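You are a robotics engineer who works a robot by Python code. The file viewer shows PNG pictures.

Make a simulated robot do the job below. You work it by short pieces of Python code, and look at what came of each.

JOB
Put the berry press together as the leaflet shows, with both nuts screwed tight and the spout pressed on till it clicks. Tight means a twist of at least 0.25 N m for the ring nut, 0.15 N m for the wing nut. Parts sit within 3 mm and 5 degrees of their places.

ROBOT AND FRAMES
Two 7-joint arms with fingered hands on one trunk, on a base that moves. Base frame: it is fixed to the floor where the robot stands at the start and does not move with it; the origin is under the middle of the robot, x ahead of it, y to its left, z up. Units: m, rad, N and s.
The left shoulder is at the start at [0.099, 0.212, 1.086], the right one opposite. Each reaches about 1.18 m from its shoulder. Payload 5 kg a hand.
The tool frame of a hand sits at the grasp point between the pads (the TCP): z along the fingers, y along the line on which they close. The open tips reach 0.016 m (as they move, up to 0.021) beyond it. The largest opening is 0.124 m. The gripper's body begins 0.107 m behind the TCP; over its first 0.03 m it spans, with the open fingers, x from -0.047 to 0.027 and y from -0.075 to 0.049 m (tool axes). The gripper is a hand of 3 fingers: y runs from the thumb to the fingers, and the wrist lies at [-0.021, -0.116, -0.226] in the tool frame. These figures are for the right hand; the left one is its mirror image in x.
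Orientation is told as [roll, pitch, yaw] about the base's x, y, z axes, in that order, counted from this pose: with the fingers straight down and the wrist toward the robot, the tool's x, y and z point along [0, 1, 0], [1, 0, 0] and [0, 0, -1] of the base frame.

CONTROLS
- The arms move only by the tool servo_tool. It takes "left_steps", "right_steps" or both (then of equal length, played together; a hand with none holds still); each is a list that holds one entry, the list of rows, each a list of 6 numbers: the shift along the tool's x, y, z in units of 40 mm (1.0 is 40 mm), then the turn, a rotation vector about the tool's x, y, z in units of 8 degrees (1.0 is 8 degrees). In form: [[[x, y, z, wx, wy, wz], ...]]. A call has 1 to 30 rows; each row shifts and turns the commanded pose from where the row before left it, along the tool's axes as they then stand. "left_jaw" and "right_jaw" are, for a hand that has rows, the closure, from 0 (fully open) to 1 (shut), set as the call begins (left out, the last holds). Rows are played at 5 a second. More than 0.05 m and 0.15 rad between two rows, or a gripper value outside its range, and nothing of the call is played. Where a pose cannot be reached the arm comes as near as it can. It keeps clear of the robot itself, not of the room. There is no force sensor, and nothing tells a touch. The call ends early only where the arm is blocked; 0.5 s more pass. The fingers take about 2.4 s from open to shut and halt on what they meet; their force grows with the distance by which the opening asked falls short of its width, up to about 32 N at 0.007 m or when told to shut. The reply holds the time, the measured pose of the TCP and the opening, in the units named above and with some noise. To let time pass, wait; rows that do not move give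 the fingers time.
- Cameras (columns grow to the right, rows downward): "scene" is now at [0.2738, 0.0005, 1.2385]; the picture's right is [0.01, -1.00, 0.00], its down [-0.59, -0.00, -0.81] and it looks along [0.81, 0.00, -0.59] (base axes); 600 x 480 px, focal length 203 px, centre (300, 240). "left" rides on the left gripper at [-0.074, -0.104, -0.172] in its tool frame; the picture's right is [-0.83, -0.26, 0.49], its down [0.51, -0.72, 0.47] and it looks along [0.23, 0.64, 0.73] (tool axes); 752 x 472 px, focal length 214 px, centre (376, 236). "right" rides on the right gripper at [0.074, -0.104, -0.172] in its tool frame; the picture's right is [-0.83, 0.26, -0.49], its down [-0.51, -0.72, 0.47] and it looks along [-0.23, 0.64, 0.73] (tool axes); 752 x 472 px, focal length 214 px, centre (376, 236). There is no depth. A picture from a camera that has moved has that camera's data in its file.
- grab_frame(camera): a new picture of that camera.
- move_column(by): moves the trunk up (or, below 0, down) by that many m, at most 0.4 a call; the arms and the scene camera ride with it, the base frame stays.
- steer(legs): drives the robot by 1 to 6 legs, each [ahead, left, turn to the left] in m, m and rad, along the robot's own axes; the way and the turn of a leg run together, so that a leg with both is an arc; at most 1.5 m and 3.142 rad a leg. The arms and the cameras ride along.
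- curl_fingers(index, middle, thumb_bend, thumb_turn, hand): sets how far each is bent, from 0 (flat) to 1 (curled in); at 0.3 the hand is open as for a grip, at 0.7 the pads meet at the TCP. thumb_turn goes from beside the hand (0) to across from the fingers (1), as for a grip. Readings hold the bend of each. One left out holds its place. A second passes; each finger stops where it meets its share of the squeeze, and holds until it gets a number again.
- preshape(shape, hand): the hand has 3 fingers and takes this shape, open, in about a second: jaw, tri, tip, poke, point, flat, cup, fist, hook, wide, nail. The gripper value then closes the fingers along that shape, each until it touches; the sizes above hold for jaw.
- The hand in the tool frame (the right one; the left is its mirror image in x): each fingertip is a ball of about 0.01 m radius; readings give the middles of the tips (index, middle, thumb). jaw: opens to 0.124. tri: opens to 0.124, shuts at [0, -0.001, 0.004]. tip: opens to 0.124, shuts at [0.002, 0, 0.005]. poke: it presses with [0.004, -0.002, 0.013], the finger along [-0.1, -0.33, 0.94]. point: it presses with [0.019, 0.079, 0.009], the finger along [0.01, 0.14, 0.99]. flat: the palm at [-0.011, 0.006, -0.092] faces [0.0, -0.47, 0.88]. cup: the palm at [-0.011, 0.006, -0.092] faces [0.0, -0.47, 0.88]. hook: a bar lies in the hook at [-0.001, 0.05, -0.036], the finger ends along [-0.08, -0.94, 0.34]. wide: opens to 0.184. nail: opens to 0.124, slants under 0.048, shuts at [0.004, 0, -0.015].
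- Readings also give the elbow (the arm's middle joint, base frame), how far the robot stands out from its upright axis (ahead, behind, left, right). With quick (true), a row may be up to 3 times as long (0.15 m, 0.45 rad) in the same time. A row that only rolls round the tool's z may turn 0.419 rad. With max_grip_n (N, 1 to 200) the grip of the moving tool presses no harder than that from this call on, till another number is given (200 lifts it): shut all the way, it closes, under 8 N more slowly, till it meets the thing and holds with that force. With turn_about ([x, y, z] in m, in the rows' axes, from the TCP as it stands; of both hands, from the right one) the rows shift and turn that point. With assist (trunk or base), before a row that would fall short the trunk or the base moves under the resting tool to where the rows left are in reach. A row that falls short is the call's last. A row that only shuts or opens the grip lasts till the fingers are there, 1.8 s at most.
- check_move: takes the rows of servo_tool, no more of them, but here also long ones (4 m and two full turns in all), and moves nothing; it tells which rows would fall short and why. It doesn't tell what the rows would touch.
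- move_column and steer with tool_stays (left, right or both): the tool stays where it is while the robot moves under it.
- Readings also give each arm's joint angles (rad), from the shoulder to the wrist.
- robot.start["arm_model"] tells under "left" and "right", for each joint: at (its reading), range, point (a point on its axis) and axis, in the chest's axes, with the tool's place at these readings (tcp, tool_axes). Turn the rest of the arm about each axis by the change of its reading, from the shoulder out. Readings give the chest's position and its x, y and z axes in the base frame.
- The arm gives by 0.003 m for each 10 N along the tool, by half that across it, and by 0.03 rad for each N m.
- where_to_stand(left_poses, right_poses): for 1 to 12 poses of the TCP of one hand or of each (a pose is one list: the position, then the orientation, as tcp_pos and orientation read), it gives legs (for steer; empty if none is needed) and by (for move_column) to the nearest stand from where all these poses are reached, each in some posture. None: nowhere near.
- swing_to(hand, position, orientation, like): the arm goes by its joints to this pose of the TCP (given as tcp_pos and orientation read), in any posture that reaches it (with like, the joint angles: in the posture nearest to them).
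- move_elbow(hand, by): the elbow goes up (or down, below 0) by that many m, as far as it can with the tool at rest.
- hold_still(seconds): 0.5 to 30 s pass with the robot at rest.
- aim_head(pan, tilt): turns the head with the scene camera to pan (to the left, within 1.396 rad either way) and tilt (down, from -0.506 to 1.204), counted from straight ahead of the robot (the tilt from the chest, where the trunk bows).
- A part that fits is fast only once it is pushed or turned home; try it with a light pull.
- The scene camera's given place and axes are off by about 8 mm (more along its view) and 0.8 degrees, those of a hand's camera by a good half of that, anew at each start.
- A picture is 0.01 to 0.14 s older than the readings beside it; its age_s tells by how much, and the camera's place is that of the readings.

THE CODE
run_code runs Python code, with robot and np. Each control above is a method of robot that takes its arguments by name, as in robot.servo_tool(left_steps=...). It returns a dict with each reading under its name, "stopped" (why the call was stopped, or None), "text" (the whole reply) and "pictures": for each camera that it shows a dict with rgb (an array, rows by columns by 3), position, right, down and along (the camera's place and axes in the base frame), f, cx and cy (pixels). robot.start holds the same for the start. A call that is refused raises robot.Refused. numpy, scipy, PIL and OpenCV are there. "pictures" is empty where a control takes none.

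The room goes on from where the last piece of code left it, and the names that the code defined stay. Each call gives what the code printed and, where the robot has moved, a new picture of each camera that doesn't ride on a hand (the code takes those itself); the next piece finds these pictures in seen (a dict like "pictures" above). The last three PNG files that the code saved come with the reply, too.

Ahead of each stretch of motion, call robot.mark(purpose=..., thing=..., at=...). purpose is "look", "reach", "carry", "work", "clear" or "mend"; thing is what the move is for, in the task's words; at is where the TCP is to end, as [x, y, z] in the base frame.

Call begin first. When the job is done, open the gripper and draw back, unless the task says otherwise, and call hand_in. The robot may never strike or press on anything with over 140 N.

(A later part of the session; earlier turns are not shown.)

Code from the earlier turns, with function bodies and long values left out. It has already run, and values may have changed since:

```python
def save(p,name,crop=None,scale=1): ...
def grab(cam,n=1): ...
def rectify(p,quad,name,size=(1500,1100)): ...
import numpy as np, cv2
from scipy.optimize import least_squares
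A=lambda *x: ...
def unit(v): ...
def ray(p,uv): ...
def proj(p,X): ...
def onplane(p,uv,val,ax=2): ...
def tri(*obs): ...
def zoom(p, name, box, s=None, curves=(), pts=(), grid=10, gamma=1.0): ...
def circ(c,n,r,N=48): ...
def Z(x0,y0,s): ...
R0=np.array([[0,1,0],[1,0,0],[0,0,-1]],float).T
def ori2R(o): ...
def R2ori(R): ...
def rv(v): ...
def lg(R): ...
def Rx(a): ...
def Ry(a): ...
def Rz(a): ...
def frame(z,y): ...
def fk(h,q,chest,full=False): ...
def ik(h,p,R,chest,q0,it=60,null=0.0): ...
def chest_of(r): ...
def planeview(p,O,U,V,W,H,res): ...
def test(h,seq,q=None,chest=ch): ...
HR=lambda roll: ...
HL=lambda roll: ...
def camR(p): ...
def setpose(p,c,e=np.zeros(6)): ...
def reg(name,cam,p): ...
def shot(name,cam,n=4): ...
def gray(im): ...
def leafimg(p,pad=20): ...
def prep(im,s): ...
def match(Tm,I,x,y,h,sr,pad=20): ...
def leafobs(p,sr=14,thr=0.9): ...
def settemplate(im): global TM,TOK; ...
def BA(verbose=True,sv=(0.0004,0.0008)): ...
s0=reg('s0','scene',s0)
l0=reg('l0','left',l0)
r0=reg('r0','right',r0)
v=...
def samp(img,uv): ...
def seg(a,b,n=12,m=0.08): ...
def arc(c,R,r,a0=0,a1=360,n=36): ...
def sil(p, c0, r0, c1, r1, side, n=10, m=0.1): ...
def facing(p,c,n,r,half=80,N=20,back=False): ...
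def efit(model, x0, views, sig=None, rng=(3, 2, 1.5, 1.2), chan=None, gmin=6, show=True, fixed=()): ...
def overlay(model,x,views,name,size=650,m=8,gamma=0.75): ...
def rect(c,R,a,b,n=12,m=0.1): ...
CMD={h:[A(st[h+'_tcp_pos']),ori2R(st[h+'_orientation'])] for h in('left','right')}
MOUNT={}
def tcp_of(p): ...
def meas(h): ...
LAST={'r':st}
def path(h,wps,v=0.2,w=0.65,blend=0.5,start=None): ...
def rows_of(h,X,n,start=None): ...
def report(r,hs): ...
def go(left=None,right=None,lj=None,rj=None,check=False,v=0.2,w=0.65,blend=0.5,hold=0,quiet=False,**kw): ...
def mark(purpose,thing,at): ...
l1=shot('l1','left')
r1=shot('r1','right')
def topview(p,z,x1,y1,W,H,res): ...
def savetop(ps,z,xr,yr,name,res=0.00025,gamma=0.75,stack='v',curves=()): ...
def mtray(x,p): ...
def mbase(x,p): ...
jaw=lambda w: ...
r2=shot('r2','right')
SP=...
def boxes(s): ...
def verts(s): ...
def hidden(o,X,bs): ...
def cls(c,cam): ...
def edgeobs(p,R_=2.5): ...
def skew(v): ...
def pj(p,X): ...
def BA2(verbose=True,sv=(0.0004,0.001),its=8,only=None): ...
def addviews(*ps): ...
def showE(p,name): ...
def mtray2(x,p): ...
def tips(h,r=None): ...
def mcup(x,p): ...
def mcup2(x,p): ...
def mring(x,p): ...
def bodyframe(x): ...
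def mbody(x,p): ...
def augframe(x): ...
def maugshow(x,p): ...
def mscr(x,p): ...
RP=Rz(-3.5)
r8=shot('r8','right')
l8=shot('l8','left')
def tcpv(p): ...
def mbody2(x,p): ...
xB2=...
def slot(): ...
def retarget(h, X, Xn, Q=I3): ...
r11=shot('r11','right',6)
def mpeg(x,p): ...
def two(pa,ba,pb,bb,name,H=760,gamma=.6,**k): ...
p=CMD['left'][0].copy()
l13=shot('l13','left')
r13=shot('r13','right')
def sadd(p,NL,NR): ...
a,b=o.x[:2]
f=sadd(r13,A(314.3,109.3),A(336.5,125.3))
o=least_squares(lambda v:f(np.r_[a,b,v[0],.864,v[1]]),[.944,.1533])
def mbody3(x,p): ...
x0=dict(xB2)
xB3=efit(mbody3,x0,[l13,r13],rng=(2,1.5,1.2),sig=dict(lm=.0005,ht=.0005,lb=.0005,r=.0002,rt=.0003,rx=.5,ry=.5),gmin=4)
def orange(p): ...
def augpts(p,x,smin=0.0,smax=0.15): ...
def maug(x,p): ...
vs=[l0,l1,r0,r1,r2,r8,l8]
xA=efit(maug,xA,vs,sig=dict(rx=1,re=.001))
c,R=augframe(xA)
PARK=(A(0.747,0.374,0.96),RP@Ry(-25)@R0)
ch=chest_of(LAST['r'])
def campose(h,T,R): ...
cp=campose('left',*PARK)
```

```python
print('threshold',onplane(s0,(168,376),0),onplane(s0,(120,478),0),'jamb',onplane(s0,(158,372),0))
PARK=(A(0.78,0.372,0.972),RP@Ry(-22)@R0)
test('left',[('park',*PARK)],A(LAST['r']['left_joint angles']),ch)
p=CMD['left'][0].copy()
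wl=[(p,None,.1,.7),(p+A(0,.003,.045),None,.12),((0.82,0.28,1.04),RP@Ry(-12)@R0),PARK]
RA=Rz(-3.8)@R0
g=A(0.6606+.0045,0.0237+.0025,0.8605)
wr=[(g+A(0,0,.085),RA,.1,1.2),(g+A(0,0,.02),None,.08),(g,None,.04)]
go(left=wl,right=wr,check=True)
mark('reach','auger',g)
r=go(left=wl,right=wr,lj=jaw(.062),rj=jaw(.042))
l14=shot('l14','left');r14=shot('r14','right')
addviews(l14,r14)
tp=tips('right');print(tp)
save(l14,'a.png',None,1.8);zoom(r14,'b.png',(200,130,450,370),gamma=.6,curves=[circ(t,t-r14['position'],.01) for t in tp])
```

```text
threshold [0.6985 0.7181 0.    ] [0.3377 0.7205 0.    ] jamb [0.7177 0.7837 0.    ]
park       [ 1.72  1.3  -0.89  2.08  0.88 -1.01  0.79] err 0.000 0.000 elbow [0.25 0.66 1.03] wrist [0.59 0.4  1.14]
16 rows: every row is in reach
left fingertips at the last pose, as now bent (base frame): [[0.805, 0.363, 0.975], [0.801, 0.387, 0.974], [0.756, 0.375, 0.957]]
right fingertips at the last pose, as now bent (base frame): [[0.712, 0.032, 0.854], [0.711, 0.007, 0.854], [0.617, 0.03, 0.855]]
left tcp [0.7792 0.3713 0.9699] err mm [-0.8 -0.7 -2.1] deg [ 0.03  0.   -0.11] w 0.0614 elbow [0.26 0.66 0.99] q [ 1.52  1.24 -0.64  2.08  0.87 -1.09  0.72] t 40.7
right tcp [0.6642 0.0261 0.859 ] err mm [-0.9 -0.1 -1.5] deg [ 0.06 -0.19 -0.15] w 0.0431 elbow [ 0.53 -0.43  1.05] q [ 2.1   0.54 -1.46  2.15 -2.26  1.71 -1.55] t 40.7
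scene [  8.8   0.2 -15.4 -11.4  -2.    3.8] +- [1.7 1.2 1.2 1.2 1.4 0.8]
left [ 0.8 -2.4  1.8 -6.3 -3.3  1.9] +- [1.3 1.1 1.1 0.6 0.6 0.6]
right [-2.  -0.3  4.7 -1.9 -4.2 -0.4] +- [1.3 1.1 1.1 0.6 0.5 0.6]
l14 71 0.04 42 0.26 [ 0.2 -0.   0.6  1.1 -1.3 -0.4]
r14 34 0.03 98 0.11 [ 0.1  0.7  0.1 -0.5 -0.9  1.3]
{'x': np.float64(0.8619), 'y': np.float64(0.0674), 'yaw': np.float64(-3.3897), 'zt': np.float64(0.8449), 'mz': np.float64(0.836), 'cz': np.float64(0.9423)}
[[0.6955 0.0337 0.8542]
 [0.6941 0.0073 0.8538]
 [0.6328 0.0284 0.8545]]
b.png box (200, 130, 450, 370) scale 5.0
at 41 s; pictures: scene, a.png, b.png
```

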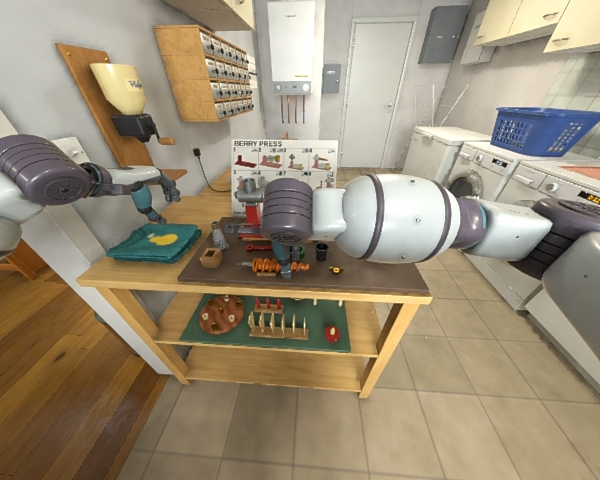

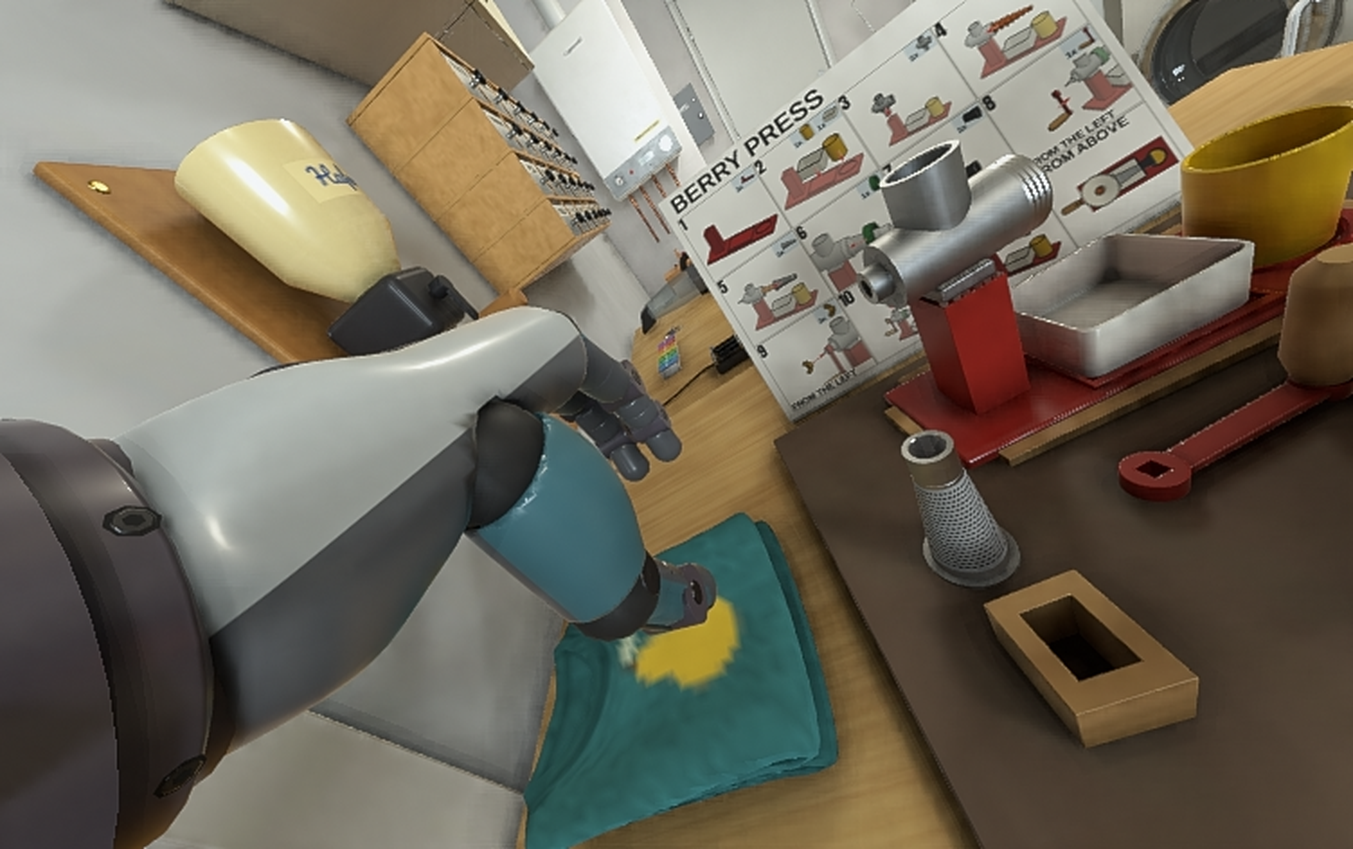

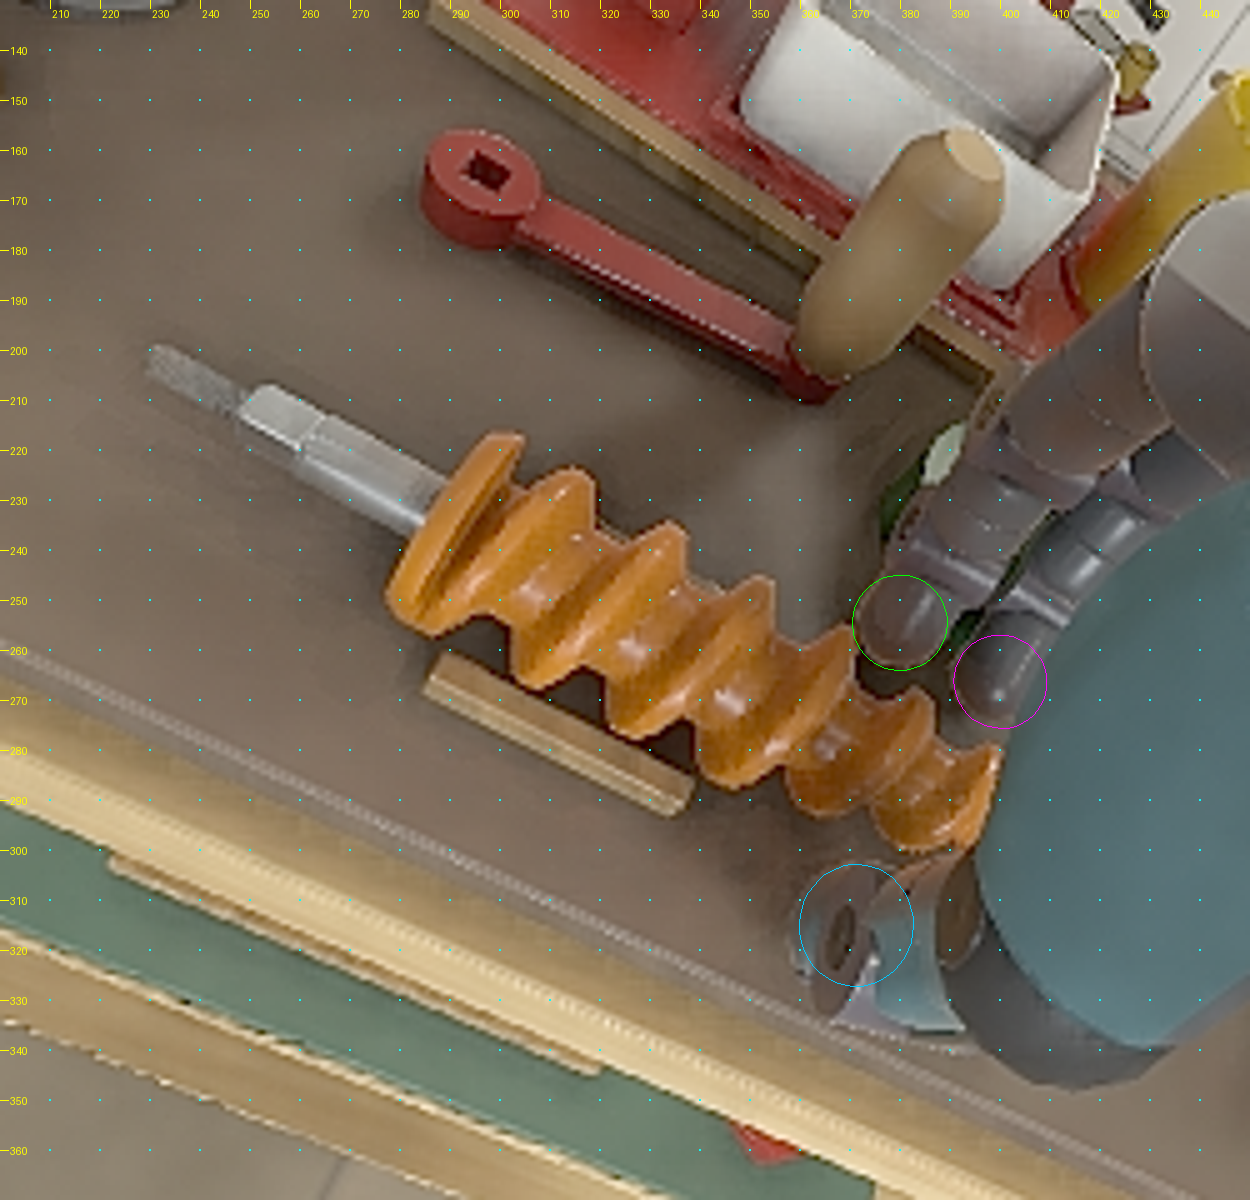

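```python
r=go(right=[],rj=1,max_grip_n=200); print(r['right_fingertips'],r['right_bend'])
r15=shot('r15','right')
two(r14,(220,180,420,340),r15,(220,180,420,340),'a.png',H=620)
```

```text
right tcp [0.6642 0.026  0.8588] err mm [-0.9 -0.2 -1.7] deg [ 0.09 -0.21 -0.17] w 0.0227 elbow [ 0.53 -0.43  1.04] q [ 2.1   0.54 -1.46  2.15 -2.27  1.71 -1.55] t 42.5
[[0.0086, 0.022, 0.0047], [-0.015, 0.0204, 0.0034], [-0.0001, -0.0202, 0.0036]] [0.62, 0.64, 0.63, 1.0]
a.png box (220, 180, 420, 340) scale 3.875
a.png box (220, 180, 420, 340) scale 3.875
at 42 s; pictures: scene, a.png
```

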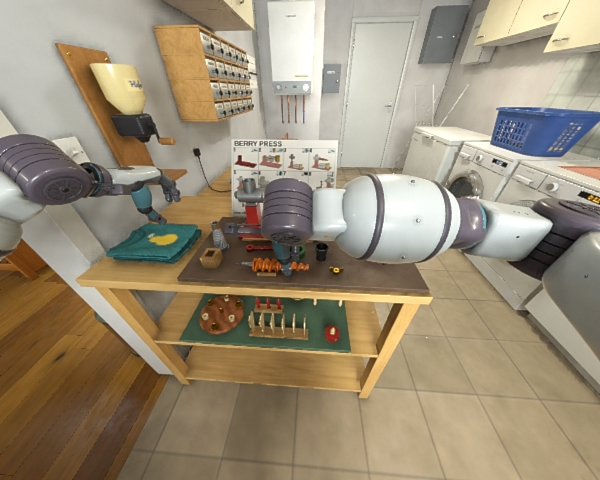

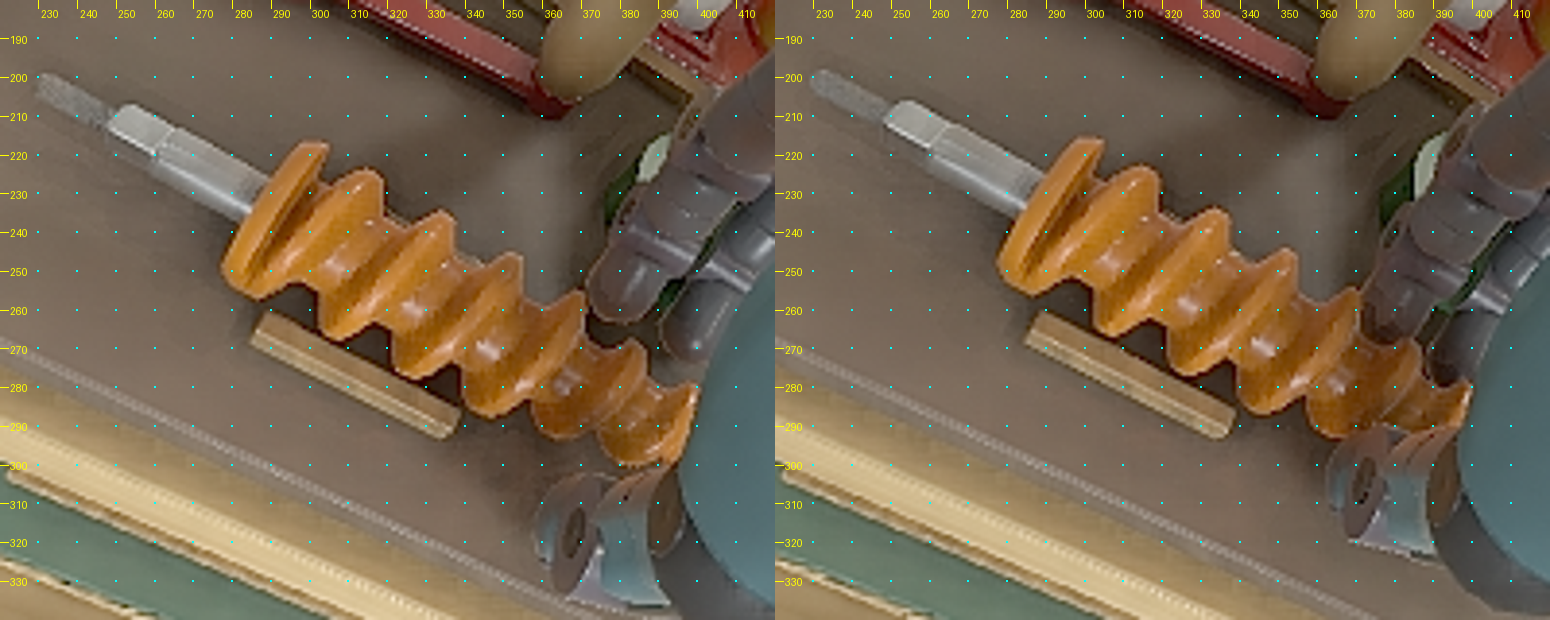

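```python
def axis(s=0.0): return slot()+A(0,0,.0308)+Rz(SP['yaw'])[:,1]*s
RP=Rz(SP['yaw']); EX,EY=RP[:,0],RP[:,1]; Dn=RP@R0
LM=-.0477
p=CMD['right'][0].copy()
p1,R1=retarget('right',A(.6739,.1733,.856),axis(LM-.010),Rz(.45))
wr=[(p+A(0,0,.03),None,.06),(p+A(0,-.01,.095),None,.15),(p1+A(-.03,-.008,.002),R1,.15),(p1,None,.08)]
mark('carry','auger',p1)
go(right=wr,check=True)
r=go(right=wr);print(r['right_fingertips'])
l16=shot('l16','left');r16=shot('r16','right');s16=shot('s16','scene')
addviews(l16,r16,s16)
save(l16,'a.png',None,1.8);zoom(r16,'b.png',(120,100,420,340),gamma=.6)
```

```text
16 rows: every row is in reach
right fingertips at the last pose, as now bent (base frame): [[0.879, -0.043, 0.971], [0.875, -0.067, 0.972], [0.835, -0.05, 0.973]]
right tcp [ 0.8558 -0.0499  0.9757] err mm [-0.1  1.6 -1.9] deg [0.   0.17 0.15] w 0.0225 elbow [ 0.52 -0.44  1.1 ] q [ 2.22  0.56 -1.34  1.68 -2.12  1.53 -2.02] t 46.1
[[0.0074, 0.0219, 0.0057], [-0.015, 0.0204, 0.0034], [-0.0001, -0.0202, 0.0036]]
scene [  9.4   0.2 -14.6 -11.6  -2.7   3.8] +- [1.6 1.1 1.1 1.1 1.2 0.7]
left [ 0.8 -2.5  2.6 -6.4 -3.4  1.9] +- [1.2 1.  0.9 0.6 0.5 0.6]
right [-2.2 -0.4  5.4 -2.  -4.2 -0.4] +- [1.2 1.  0.9 0.5 0.5 0.6]
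l16 62 0.04 40 0.23 [ 0.2  0.   0.3  1.1 -0.5 -0.1]
r16 64 0.06 71 0.11 [-0.8 -0.6  0.3 -0.   0.3 -0.9]
s16 46 0.07 157 0.15 [ 0.1 -0.1 -0.   0.   0.1  0. ]
{'x': np.float64(0.8625), 'y': np.float64(0.0675), 'yaw': np.float64(-3.3899), 'zt': np.float64(0.8443), 'mz': np.float64(0.8354), 'cz': np.float64(0.9417)}
b.png box (120, 100, 420, 340) scale 4.667
at 46 s; pictures: scene, a.png, b.png
```

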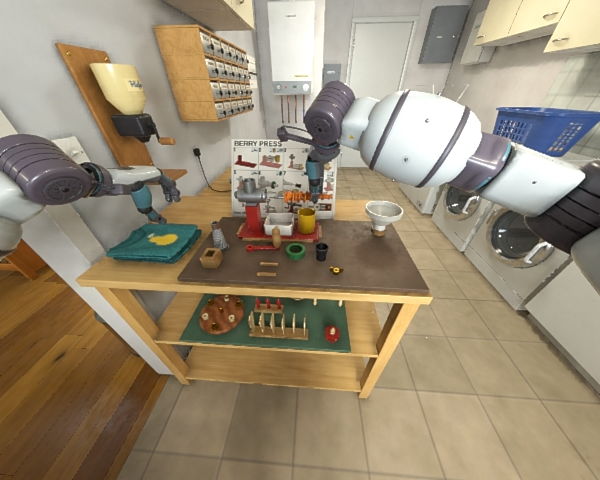

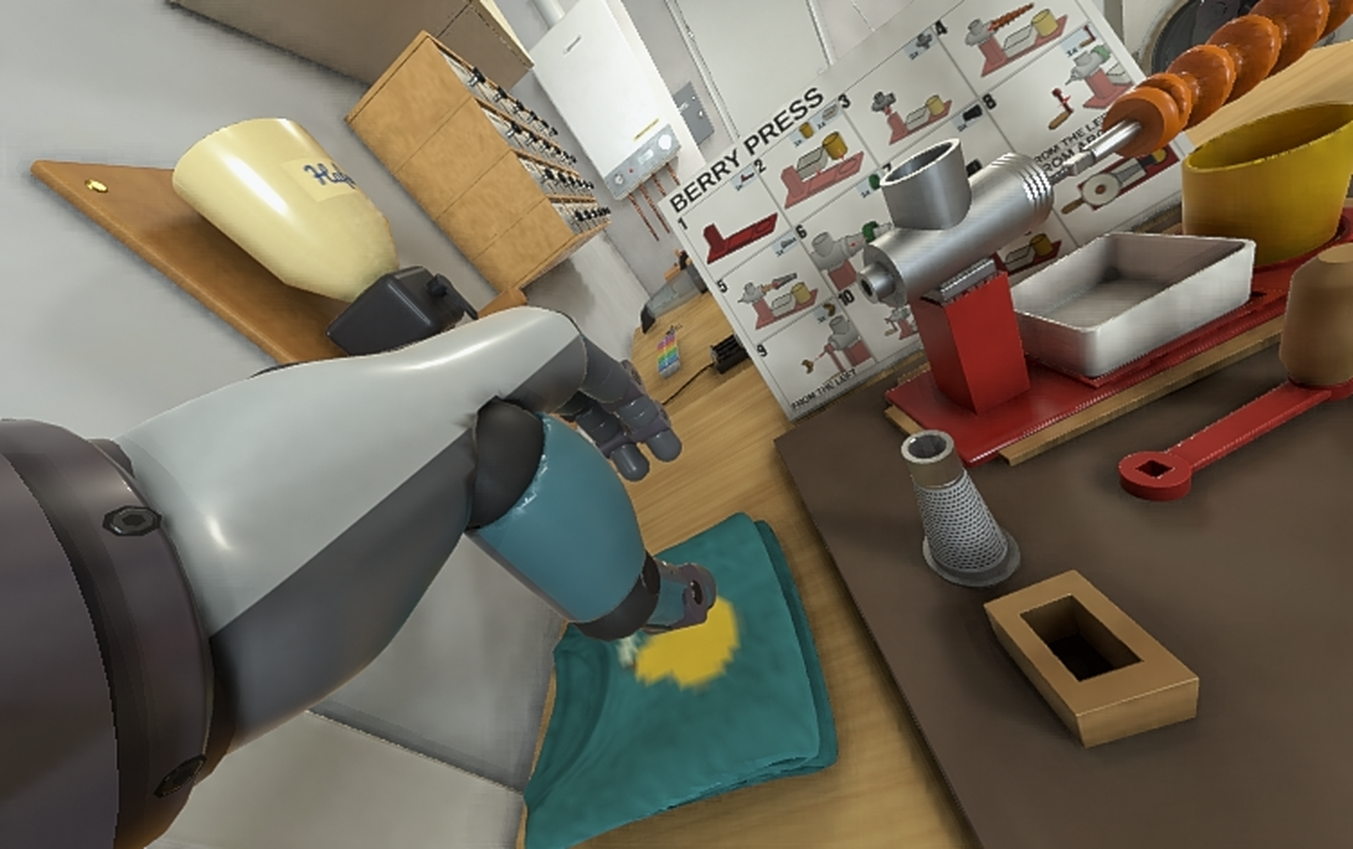

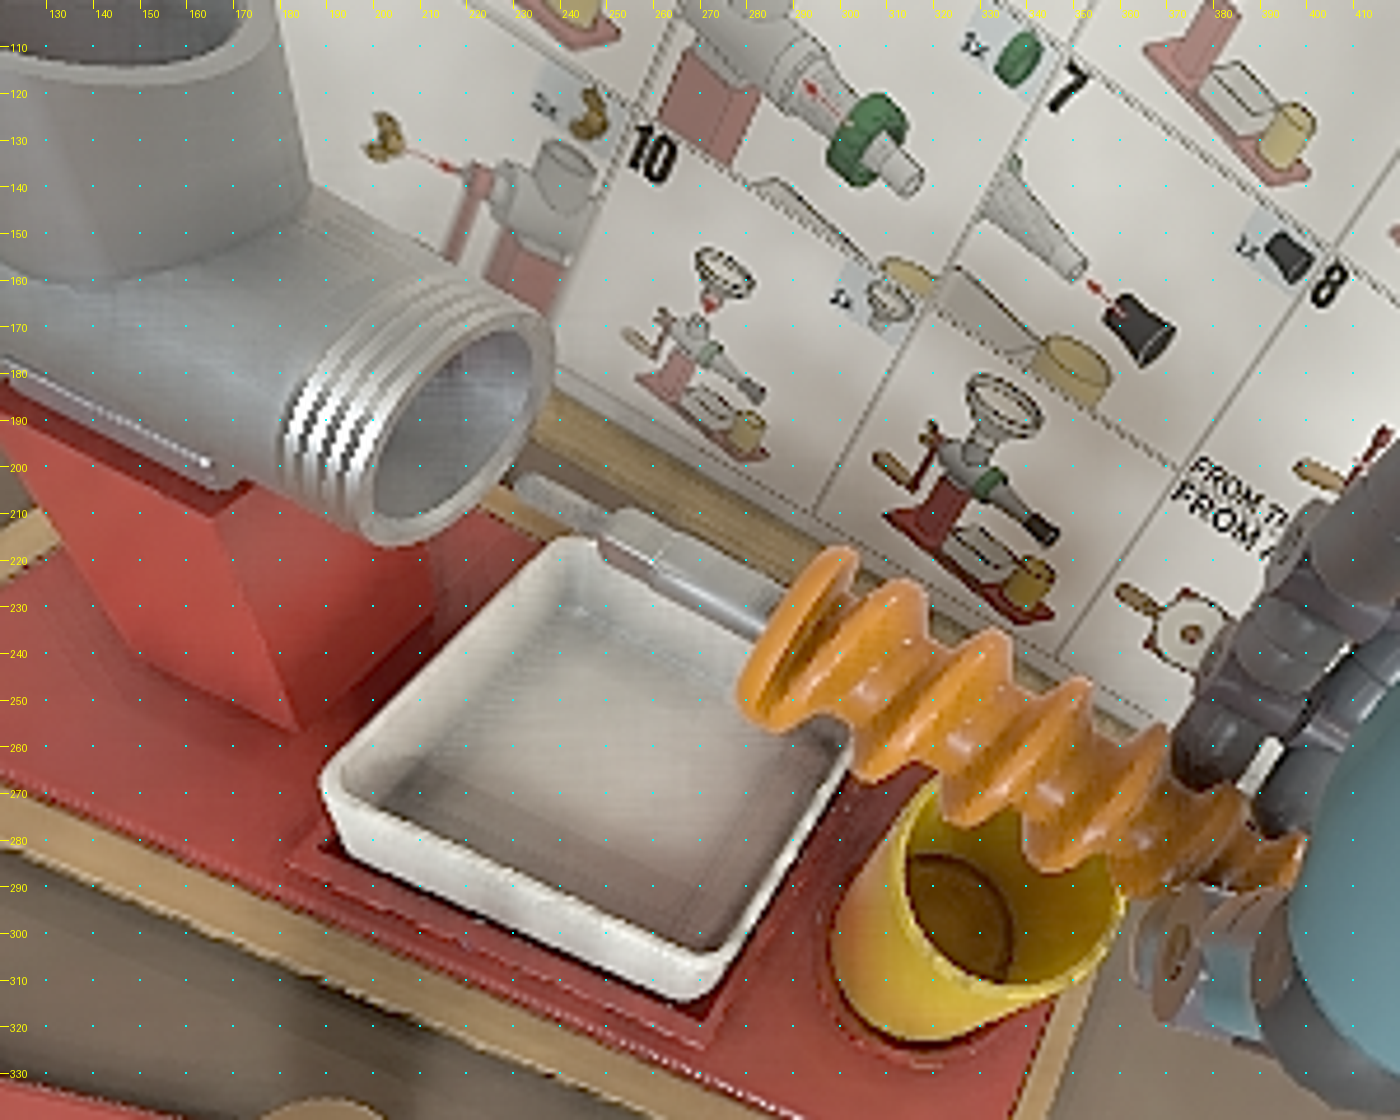

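```python
def crest(p,c,R,rfun,s0,s1,pitch=.0178):
    e=R[:,1];d=p['position']-c;g=unit(np.cross(e,d));out=[]
    S=np.arange(s0,s1,.0003);W=np.arange(-.008,.005,.0001)
    for side in(1,-1):
        X=c-S[:,None,None]*e+side*(rfun(S)[:,None,None]+W[None,:,None])*g
        uv=proj(p,X);I=samp(p['rgb'],uv);r_=I[...,0]+8
        o=(I[...,2]/r_<.33)&(I[...,1]/r_>.33)&(I[...,1]/r_<.69)&(I[...,0]>60)
        k=np.array([(np.where(np.convolve(row,np.ones(12),'same')>=6.5)[0].max() if row.sum()>12 else 0) for row in o])
        n=int(pitch/.0003*.4)
        for i in range(n,len(S)-3):
            if 40<k[i]<len(W)-4 and k[i]==k[max(0,i-n):i+n].max() and not(out and out[-1][2]==side and abs(out[-1][1]-S[i])<.008) and 2<uv[i,k[i],1] and uv[i,k[i],0]<2*p['cx']-2:
                out.append((uv[i,k[i]],S[i],side))
    return out
def rayaxis(p,uv,c,e):
    o,d=ray(p,uv);n=unit(np.cross(e,o-c));nn=unit(np.cross(e,d));nn*=np.sign(nn@n);return (o-c)@nn
def raug(S,r0=.0176,s1=.066,re=.0085): return np.interp(S,[0,s1,.150],[r0,r0,re])
c0=axis(LM-.060);R_=RP.copy()
for it in range(3):
    C={p['name']:crest(p,c0,R_,raug,-.004,sm) for p,sm in((r16,.088),(l16,.14),(s16,.085))}
    def f(v,pr=False):
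        c=c0+R_@A(v[0],0,v[1]);R=R_@Rz(v[2])@Rx(v[3]);r=[]
        for p,b in((r16,v[4]),(l16,v[5]),(s16,v[6])):
            r+=[(rayaxis(p,uv,c,R[:,1])-side*(raug(s)+b))*1000*(.4 if p is s16 else 1) for uv,s,side in C[p['name']]]
        return A(r)
    o=least_squares(f,np.zeros(7),loss='soft_l1',f_scale=.3,x_scale='jac');v=o.x;c0=c0+R_@A(v[0],0,v[1]);R_=R_@Rz(v[2])@Rx(v[3])
print(v,np.round(o.fun,1),'disc offs',RP.T@(c0-axis(LM)),'dir',RP.T@R_[:,1])
def mshow(x,p): return [A([onplane(p,uv,.97) for uv,_,_ in C[p['name']]]),seg(c0+R_[:,1]*.05,c0-R_[:,1]*.15,21,0)]
overlay(mshow,None,[r16,l16,s16],'a.png',size=700)
def mbody4(x,p):
    c,R=bodyframe(x);ey=R[:,1];ez=R[:,2];m=c-ey*x['lm'];b=c+ey*x['lb'];t=c+ez*x['ht'];Ry_=np.stack([R[:,0],ez,-ey],1)
    if p['cam']=='left':
        return [arc(t,R,x['ri'],0,360,24),sil(p,c+ey*.022,x['r'],b,x['r'],-1,6),sil(p,c+ey*.022,x['r'],b,x['r'],1,6),facing(p,m,ey,x['r'],80),arc(c+ey*x['lo'],Ry_,x['rh'],0,360,16),facing(p,c+ey*x['lo'],ey,x['ro'],80,back=True)]
    return [sil(p,m+ey*.012,x['r'],c-ey*.025,x['r'],1,6),sil(p,m+ey*.012,x['r'],c-ey*.015,x['r'],-1,6),facing(p,m,ey,x['r'],80,back=True),facing(p,t,ez,x['ri'],80),sil(p,c+ez*.028,x['rt'],c+ez*.045,x['rt'],1,6)]
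x0=dict(xB3);x0.update(zip('xyz',axis()));x0.update(yaw=-3.3,lo=.047,rh=.006,ro=.0115)
xB4=efit(mbody4,x0,[l16,r16],rng=(2,1.5,1.2),sig=dict(lm=.0005,ht=.0005,lb=.0005,r=.0002,rt=.0003,rx=.5,ry=.5),gmin=4)
overlay(mbody4,xB4,[l16,r16],'b.png',size=750);print(axis())
```

```text
Traceback (most recent call last):
  File "code40", line 20, in <module>
    C={p['name']:crest(p,c0,R_,raug,-.004,sm) for p,sm in((r16,.088),(l16,.14),(s16,.085))}
                 ~~~~~^^^^^^^^^^^^^^^^^^^^^^^
  File "code40", line 7, in crest
    uv=proj(p,X);I=samp(p['rgb'],uv);r_=I[...,0]+8
                   ~~~~^^^^^^^^^^^^^
cv2.error: OpenCV(4.12.0) /io/opencv/modules/imgproc/src/imgwarp.cpp:1713: error: (-215:Assertion failed) dst.cols < SHRT_MAX && dst.rows < SHRT_MAX && src.cols < SHRT_MAX && src.rows < SHRT_MAX in function 'remap'
at 46 s; pictures: none, as the robot has not moved
```

```python
def samp(img,uv):
    sh=uv.shape[:-1]; u=(uv.reshape(-1,uv.shape[-2],2)-.5).astype(np.float32)
    return cv2.remap(img,np.ascontiguousarray(u[...,0]),np.ascontiguousarray(u[...,1]),cv2.INTER_CUBIC,borderMode=cv2.BORDER_REPLICATE).reshape(*sh,-1)
def fitaug(c0,views):
    global C
    R_=RP.copy()
    for it in range(3):
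        C={p['name']:crest(p,c0,R_,raug,s0_,sm) for p,s0_,sm in views}
        def f(v):
            c=c0+R_@A(v[0],0,v[1]);R=R_@Rz(v[2])@Rx(v[3]);r=[]
            for (p,_,_),b in zip(views,v[4:]):
                r+=[(rayaxis(p,uv,c,R[:,1])-side*(raug(s)+b))*1000*(.4 if p['cam']=='scene' else 1) for uv,s,side in C[p['name']]]
            return A(r)
        o=least_squares(f,np.zeros(4+len(views)),loss='soft_l1',f_scale=.3,x_scale='jac');v=o.x;c0=c0+R_@A(v[0],0,v[1]);R_=R_@Rz(v[2])@Rx(v[3])
    print(v,np.round(o.fun,1),'disc offs',RP.T@(c0-axis(LM)),'dir',RP.T@R_[:,1]);return c0,R_
c0,R_=fitaug(axis(LM-.060),((r16,-.004,.088),(l16,-.004,.14),(s16,-.004,.085)))
def mshow(x,p): return [A([onplane(p,uv,.97) for uv,_,_ in C[p['name']]]),seg(c0+R_[:,1]*.05,c0-R_[:,1]*.15,21,0)]
overlay(mshow,None,[r16,l16,s16],'a.png',size=700)
def mbody4(x,p):
    c,R=bodyframe(x);ey=R[:,1];ez=R[:,2];m=c-ey*x['lm'];b=c+ey*x['lb'];t=c+ez*x['ht'];Ry_=np.stack([R[:,0],ez,-ey],1)
    if p['cam']=='left':
        return [arc(t,R,x['ri'],0,360,24),sil(p,c+ey*.022,x['r'],b,x['r'],-1,6),sil(p,c+ey*.022,x['r'],b,x['r'],1,6),facing(p,m,ey,x['r'],80),arc(c+ey*x['lo'],Ry_,x['rh'],0,360,16),facing(p,c+ey*x['lo'],ey,x['ro'],80,back=True)]
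    return [sil(p,m+ey*.012,x['r'],c-ey*.025,x['r'],1,6),sil(p,m+ey*.012,x['r'],c-ey*.015,x['r'],-1,6),facing(p,m,ey,x['r'],80,back=True),facing(p,t,ez,x['ri'],80),sil(p,c+ez*.028,x['rt'],c+ez*.045,x['rt'],1,6)]
x0=dict(xB3);x0.update(zip('xyz',axis()));x0.update(yaw=-3.3,lo=.047,rh=.006,ro=.0115)
xB4=efit(mbody4,x0,[l16,r16],rng=(2,1.5,1.2),sig=dict(lm=.0005,ht=.0005,lb=.0005,r=.0002,rt=.0003,rx=.5,ry=.5),gmin=4)
overlay(mbody4,xB4,[l16,r16],'b.png',size=750);print(axis())
```

```text
[ 0.0001 -0.0001  0.0074 -0.0923  0.0001  0.0001 -0.003 ] [ 0.   0.1 -0.2 -0.4  0.7  0.  -0.3  0.2 -0.2 -0.1  0.1 -0.3 -0.7  0.2  0.1  1.   0.4 -0.   0.3  0.4  0.2] disc offs [-0.0003 -0.06   -0.0051] dir [-0.0074  0.9988 -0.0478]
x=0.8681(0.0002) y=0.1528(0.0002) z=0.9715(0.0001) yaw=-3.2449(0.3928) lm=0.0473(0.0003) lb=0.0372(0.0005) ht=0.0500(0.0002) rt=0.0196(0.0001) ri=0.0165(0.0001) r=0.0236(0.0001) rx=-0.1227(0.2018) ry=-0.0479(0.1904) lo=0.0461(0.0003) rh=0.0019(0.0003) ro=0.0166(0.0005) | n 150 med 0.23
[0.8676 0.1533 0.9725]
at 46 s; pictures: a.png, b.png
```

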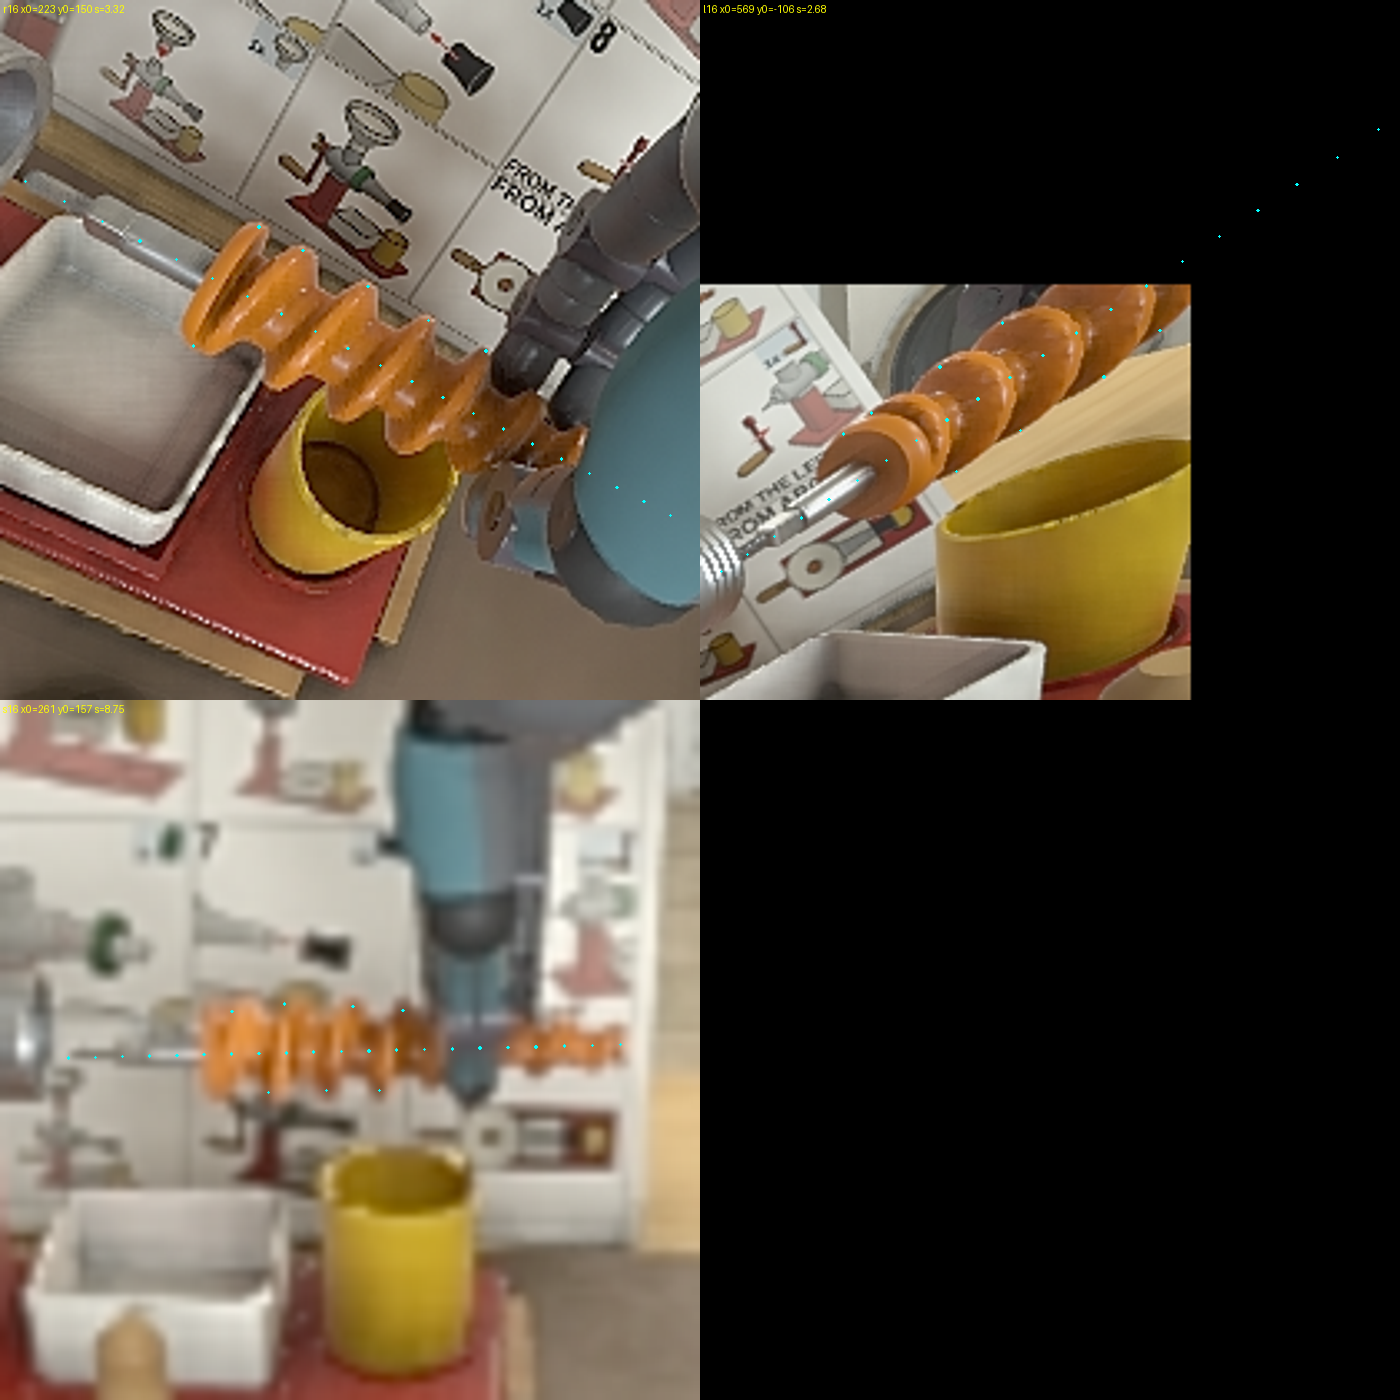

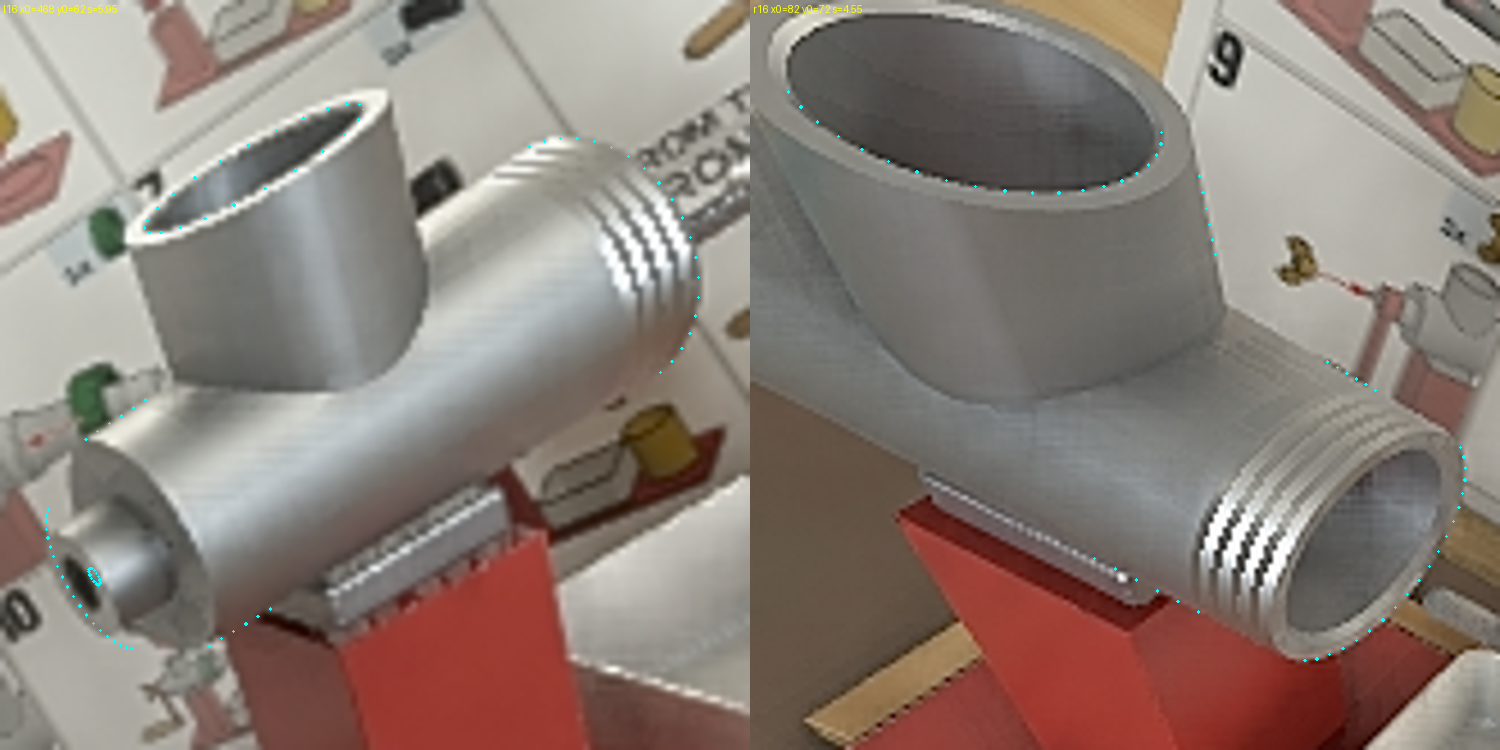

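```python
def maug2(x,p):
    c,R=augframe(x);e=R[:,1];out=[];O_=(.7,0,-.7)
    if p['cam']=='right':
        out+=[(sil(p,c+e*.008,x['rs'],c+e*.019,x['rs'],s,7),None) for s in(1,-1)]+[(sil(p,c+e*.040,x['rt'],c+e*.05,x['rt'],s,5),None) for s in(1,-1)]
        out+=[(facing(p,c,e,x['r'],88,22),O_)]
    if p['cam']=='left':
        out+=[(sil(p,c+e*.001,x['rs'],c+e*.012,x['rs'],s,6),O_) for s in(1,-1)]+[(facing(p,c,e,x['r'],88,22,back=True),O_)]
    if p['cam']=='scene':
        out+=[(seg(c-e*s+sg*raug(s)*unit(np.cross(e,p['position']-c))+e*.001,c-e*s+sg*raug(s)*unit(np.cross(e,p['position']-c))-e*.001,3),O_) for s,sg in ()]
    return out
x0=dict(zip('xyz',c0+A(.001,0,.001)));x0.update(yaw=-3.4,rx=-2.1,rs=.0055,rt=.0026,r=.0176)
xA2=efit(maug2,x0,[r16,l16],sig=dict(rs=.0003,rt=.0003,r=.0005,rx=1,yaw=.5),rng=(3,2,1.5,1.2))
c0,R_=augframe(xA2)
def mshow(x,p):
    c,R=augframe(x);e=R[:,1]
    return maug2(x,p)+[sil(p,c,.0176,c-e*.066,.0176,s,12,0) for s in(1,-1)]+[sil(p,c-e*.066,.0176,c-e*.15,.0085,s,14,0) for s in(1,-1) if p['cam']!='left']+[seg(c,c+e*.05,7,0)]
overlay(mshow,xA2,[r16,l16,s16],'a.png',size=750)
x0=dict(xB4);x0.update(lo=.049,rh=.006,ro=.011)
xB4=efit(mbody4,x0,[l16,r16],rng=(1.5,1.2),sig=dict(lm=.0005,ht=.0005,lb=.0005,r=.0002,rt=.0003,rx=.5,ry=.5),gmin=4)
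cb,Rb=bodyframe(xB4);print('disc offs',RP.T@(c0-(cb-EY*.0475)),'dir',RP.T@R_[:,1])
```

```text
x=0.8609(0.0001) y=0.0450(0.0001) z=0.9688(0.0002) yaw=-3.1776(0.2527) rx=-1.7635(0.4457) rs=0.0060(0.0001) rt=0.0028(0.0001) r=0.0162(0.0002) | n 74 med 0.09
x=0.8681(0.0002) y=0.1528(0.0002) z=0.9715(0.0001) yaw=-3.2003(0.3297) lm=0.0473(0.0002) lb=0.0372(0.0005) ht=0.0500(0.0001) rt=0.0196(0.0001) ri=0.0165(0.0001) r=0.0237(0.0001) rx=-0.0877(0.1687) ry=-0.0777(0.1727) lo=0.0488(0.0002) rh=0.0059(0.0002) ro=0.0121(0.0003) | n 152 med 0.13
disc offs [-0.0009 -0.0606 -0.0027] dir [-0.0037  0.9995 -0.0308]
at 46 s; pictures: a.png
```

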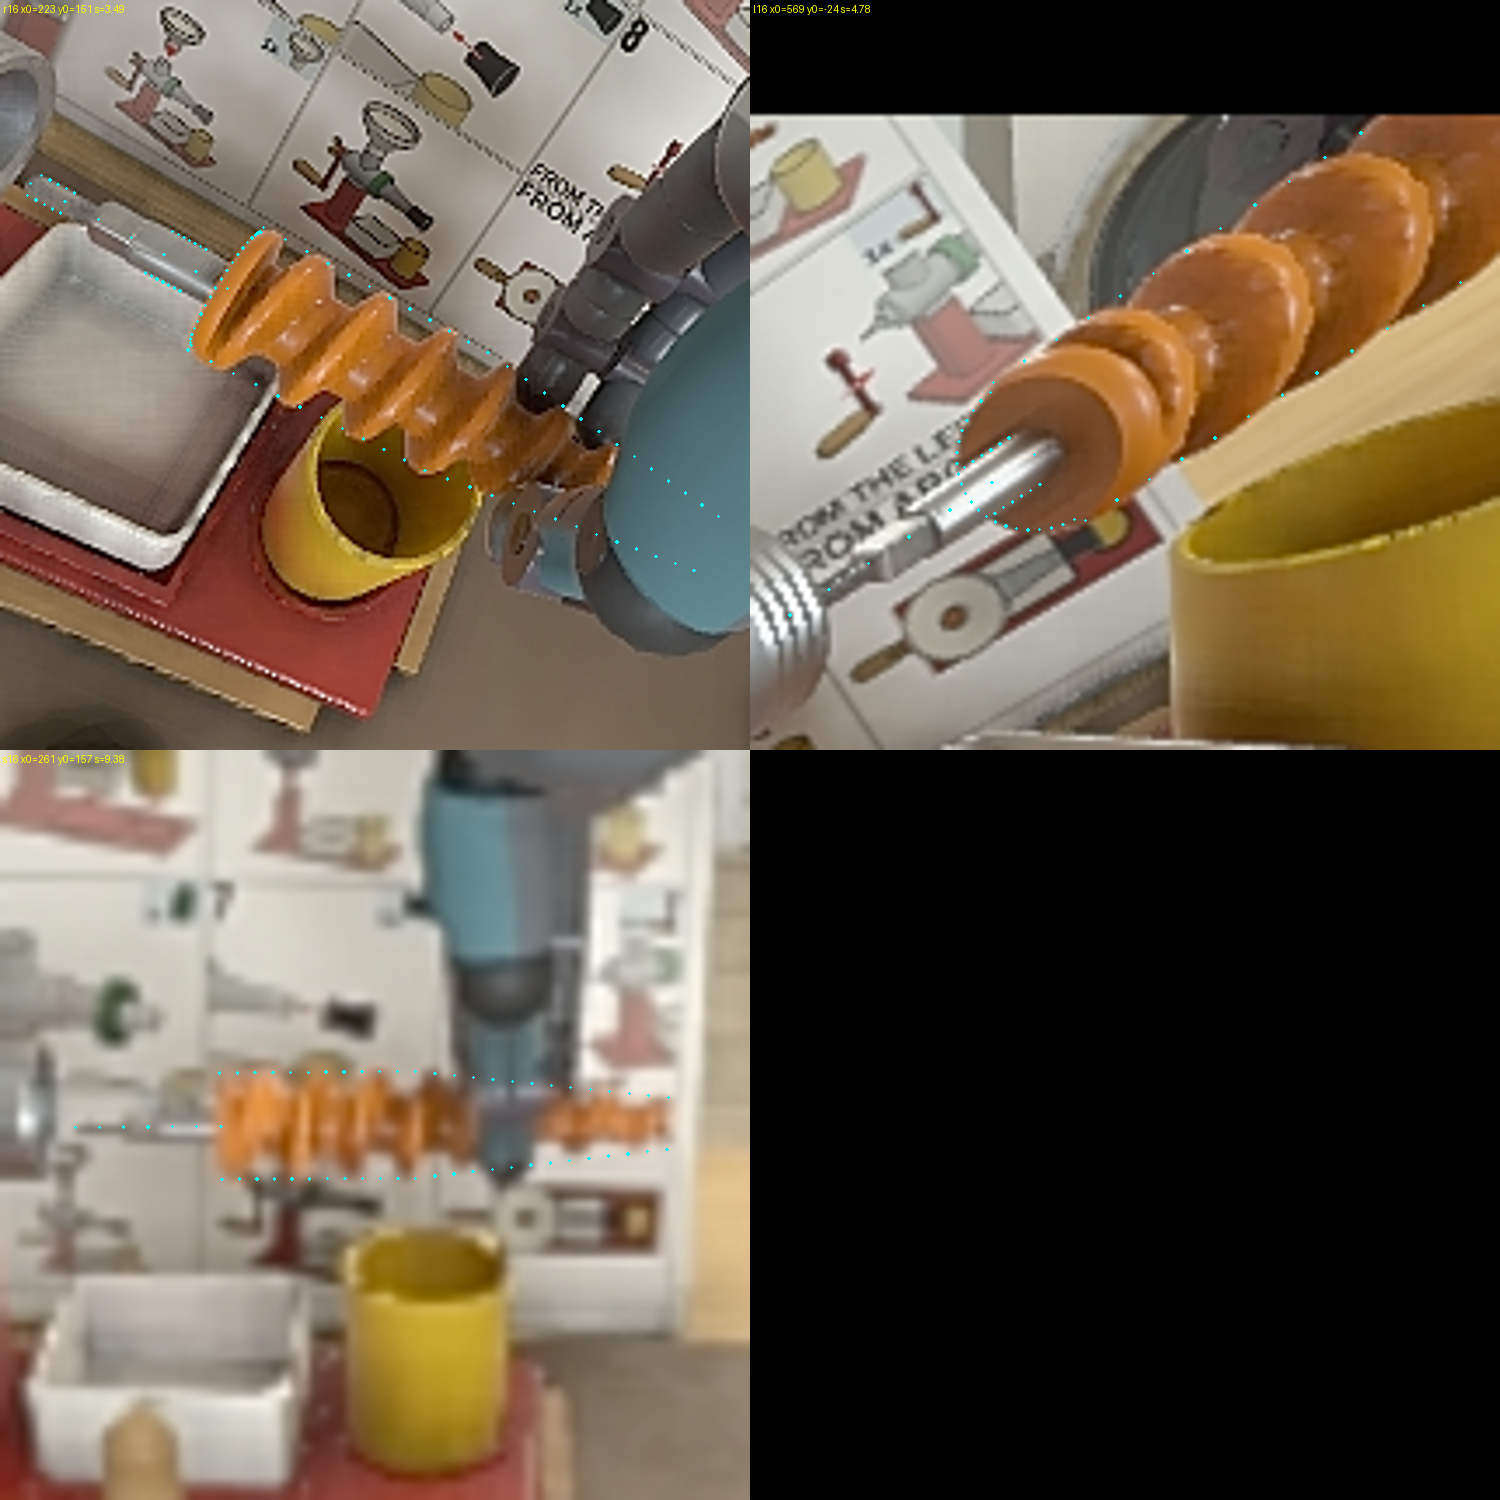

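```python
AXO=A(.0004,-.0005,.0299)
def axis(s=0.0): return slot()+AXO+Rz(SP['yaw']+.1)[:,1]*s
RP=Rz(SP['yaw']+.1); EX,EY=RP[:,0],RP[:,1]; Dn=RP@R0; LM=-.0474
Q=RP@R_.T
pa,Ra=retarget('right',c0,axis(LM-.040),Q);pb_,Rb_=retarget('right',c0,axis(LM-.004),Q)
mark('work','auger',pb_+EY*.078)
r=go(right=[(pa,Ra,.05),(pb_,Rb_,.05)],blend=.4)
l17=shot('l17','left');r17=shot('r17','right')
addviews(l17,r17)
two(r17,(240,180,360,290),l17,(520,50,640,160),'a.png',H=700)
def maug3(x,p):
    c,R=augframe(x);e=R[:,1];O_=(.7,0,-.7)
    return [(facing(p,c-e*.003,e,x['r'],88,22,back=p['cam']=='right'),O_)] if 0 else []
def mshow(x,p):
    c,e=x
    return [sil(p,c,.0168,c-e*.066,.0168,s,12,0) for s in(1,-1)]+[circ(c,e,.0168,30),circ(axis(LM),EY,.0236,30)]
overlay(mshow,(axis(LM-.004),EY),[r17,l17],'b.png',size=750)
```

```text
right tcp [0.8591 0.0061 0.9774] err mm [-0.8  1.4  0. ] deg [-0.11  0.13  0.22] w 0.0225 elbow [ 0.54 -0.4   1.1 ] q [ 2.22  0.47 -1.35  1.63 -2.13  1.54 -1.97] t 48.2
scene [  9.4   0.3 -14.2 -11.6  -2.8   3.8] +- [1.6 1.  1.  1.1 1.2 0.7]
left [ 0.9 -2.6  3.  -6.4 -3.4  2. ] +- [1.2 0.9 0.8 0.6 0.5 0.6]
right [-2.2 -0.5  5.8 -1.9 -4.2 -0.4] +- [1.2 0.9 0.9 0.5 0.5 0.6]
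l17 57 0.03 37 0.25 [ 0.2 -0.   0.2  1.  -0.3 -0.3]
r17 59 0.06 63 0.11 [ 0.2 -0.4  0.   0.2 -0.6 -1.1]
{'x': np.float64(0.8628), 'y': np.float64(0.0675), 'yaw': np.float64(-3.3779), 'zt': np.float64(0.844), 'mz': np.float64(0.8351), 'cz': np.float64(0.9414)}
a.png box (240, 180, 360, 290) scale 6.364
a.png box (520, 50, 640, 160) scale 6.364
at 48 s; pictures: scene, a.png, b.png
```

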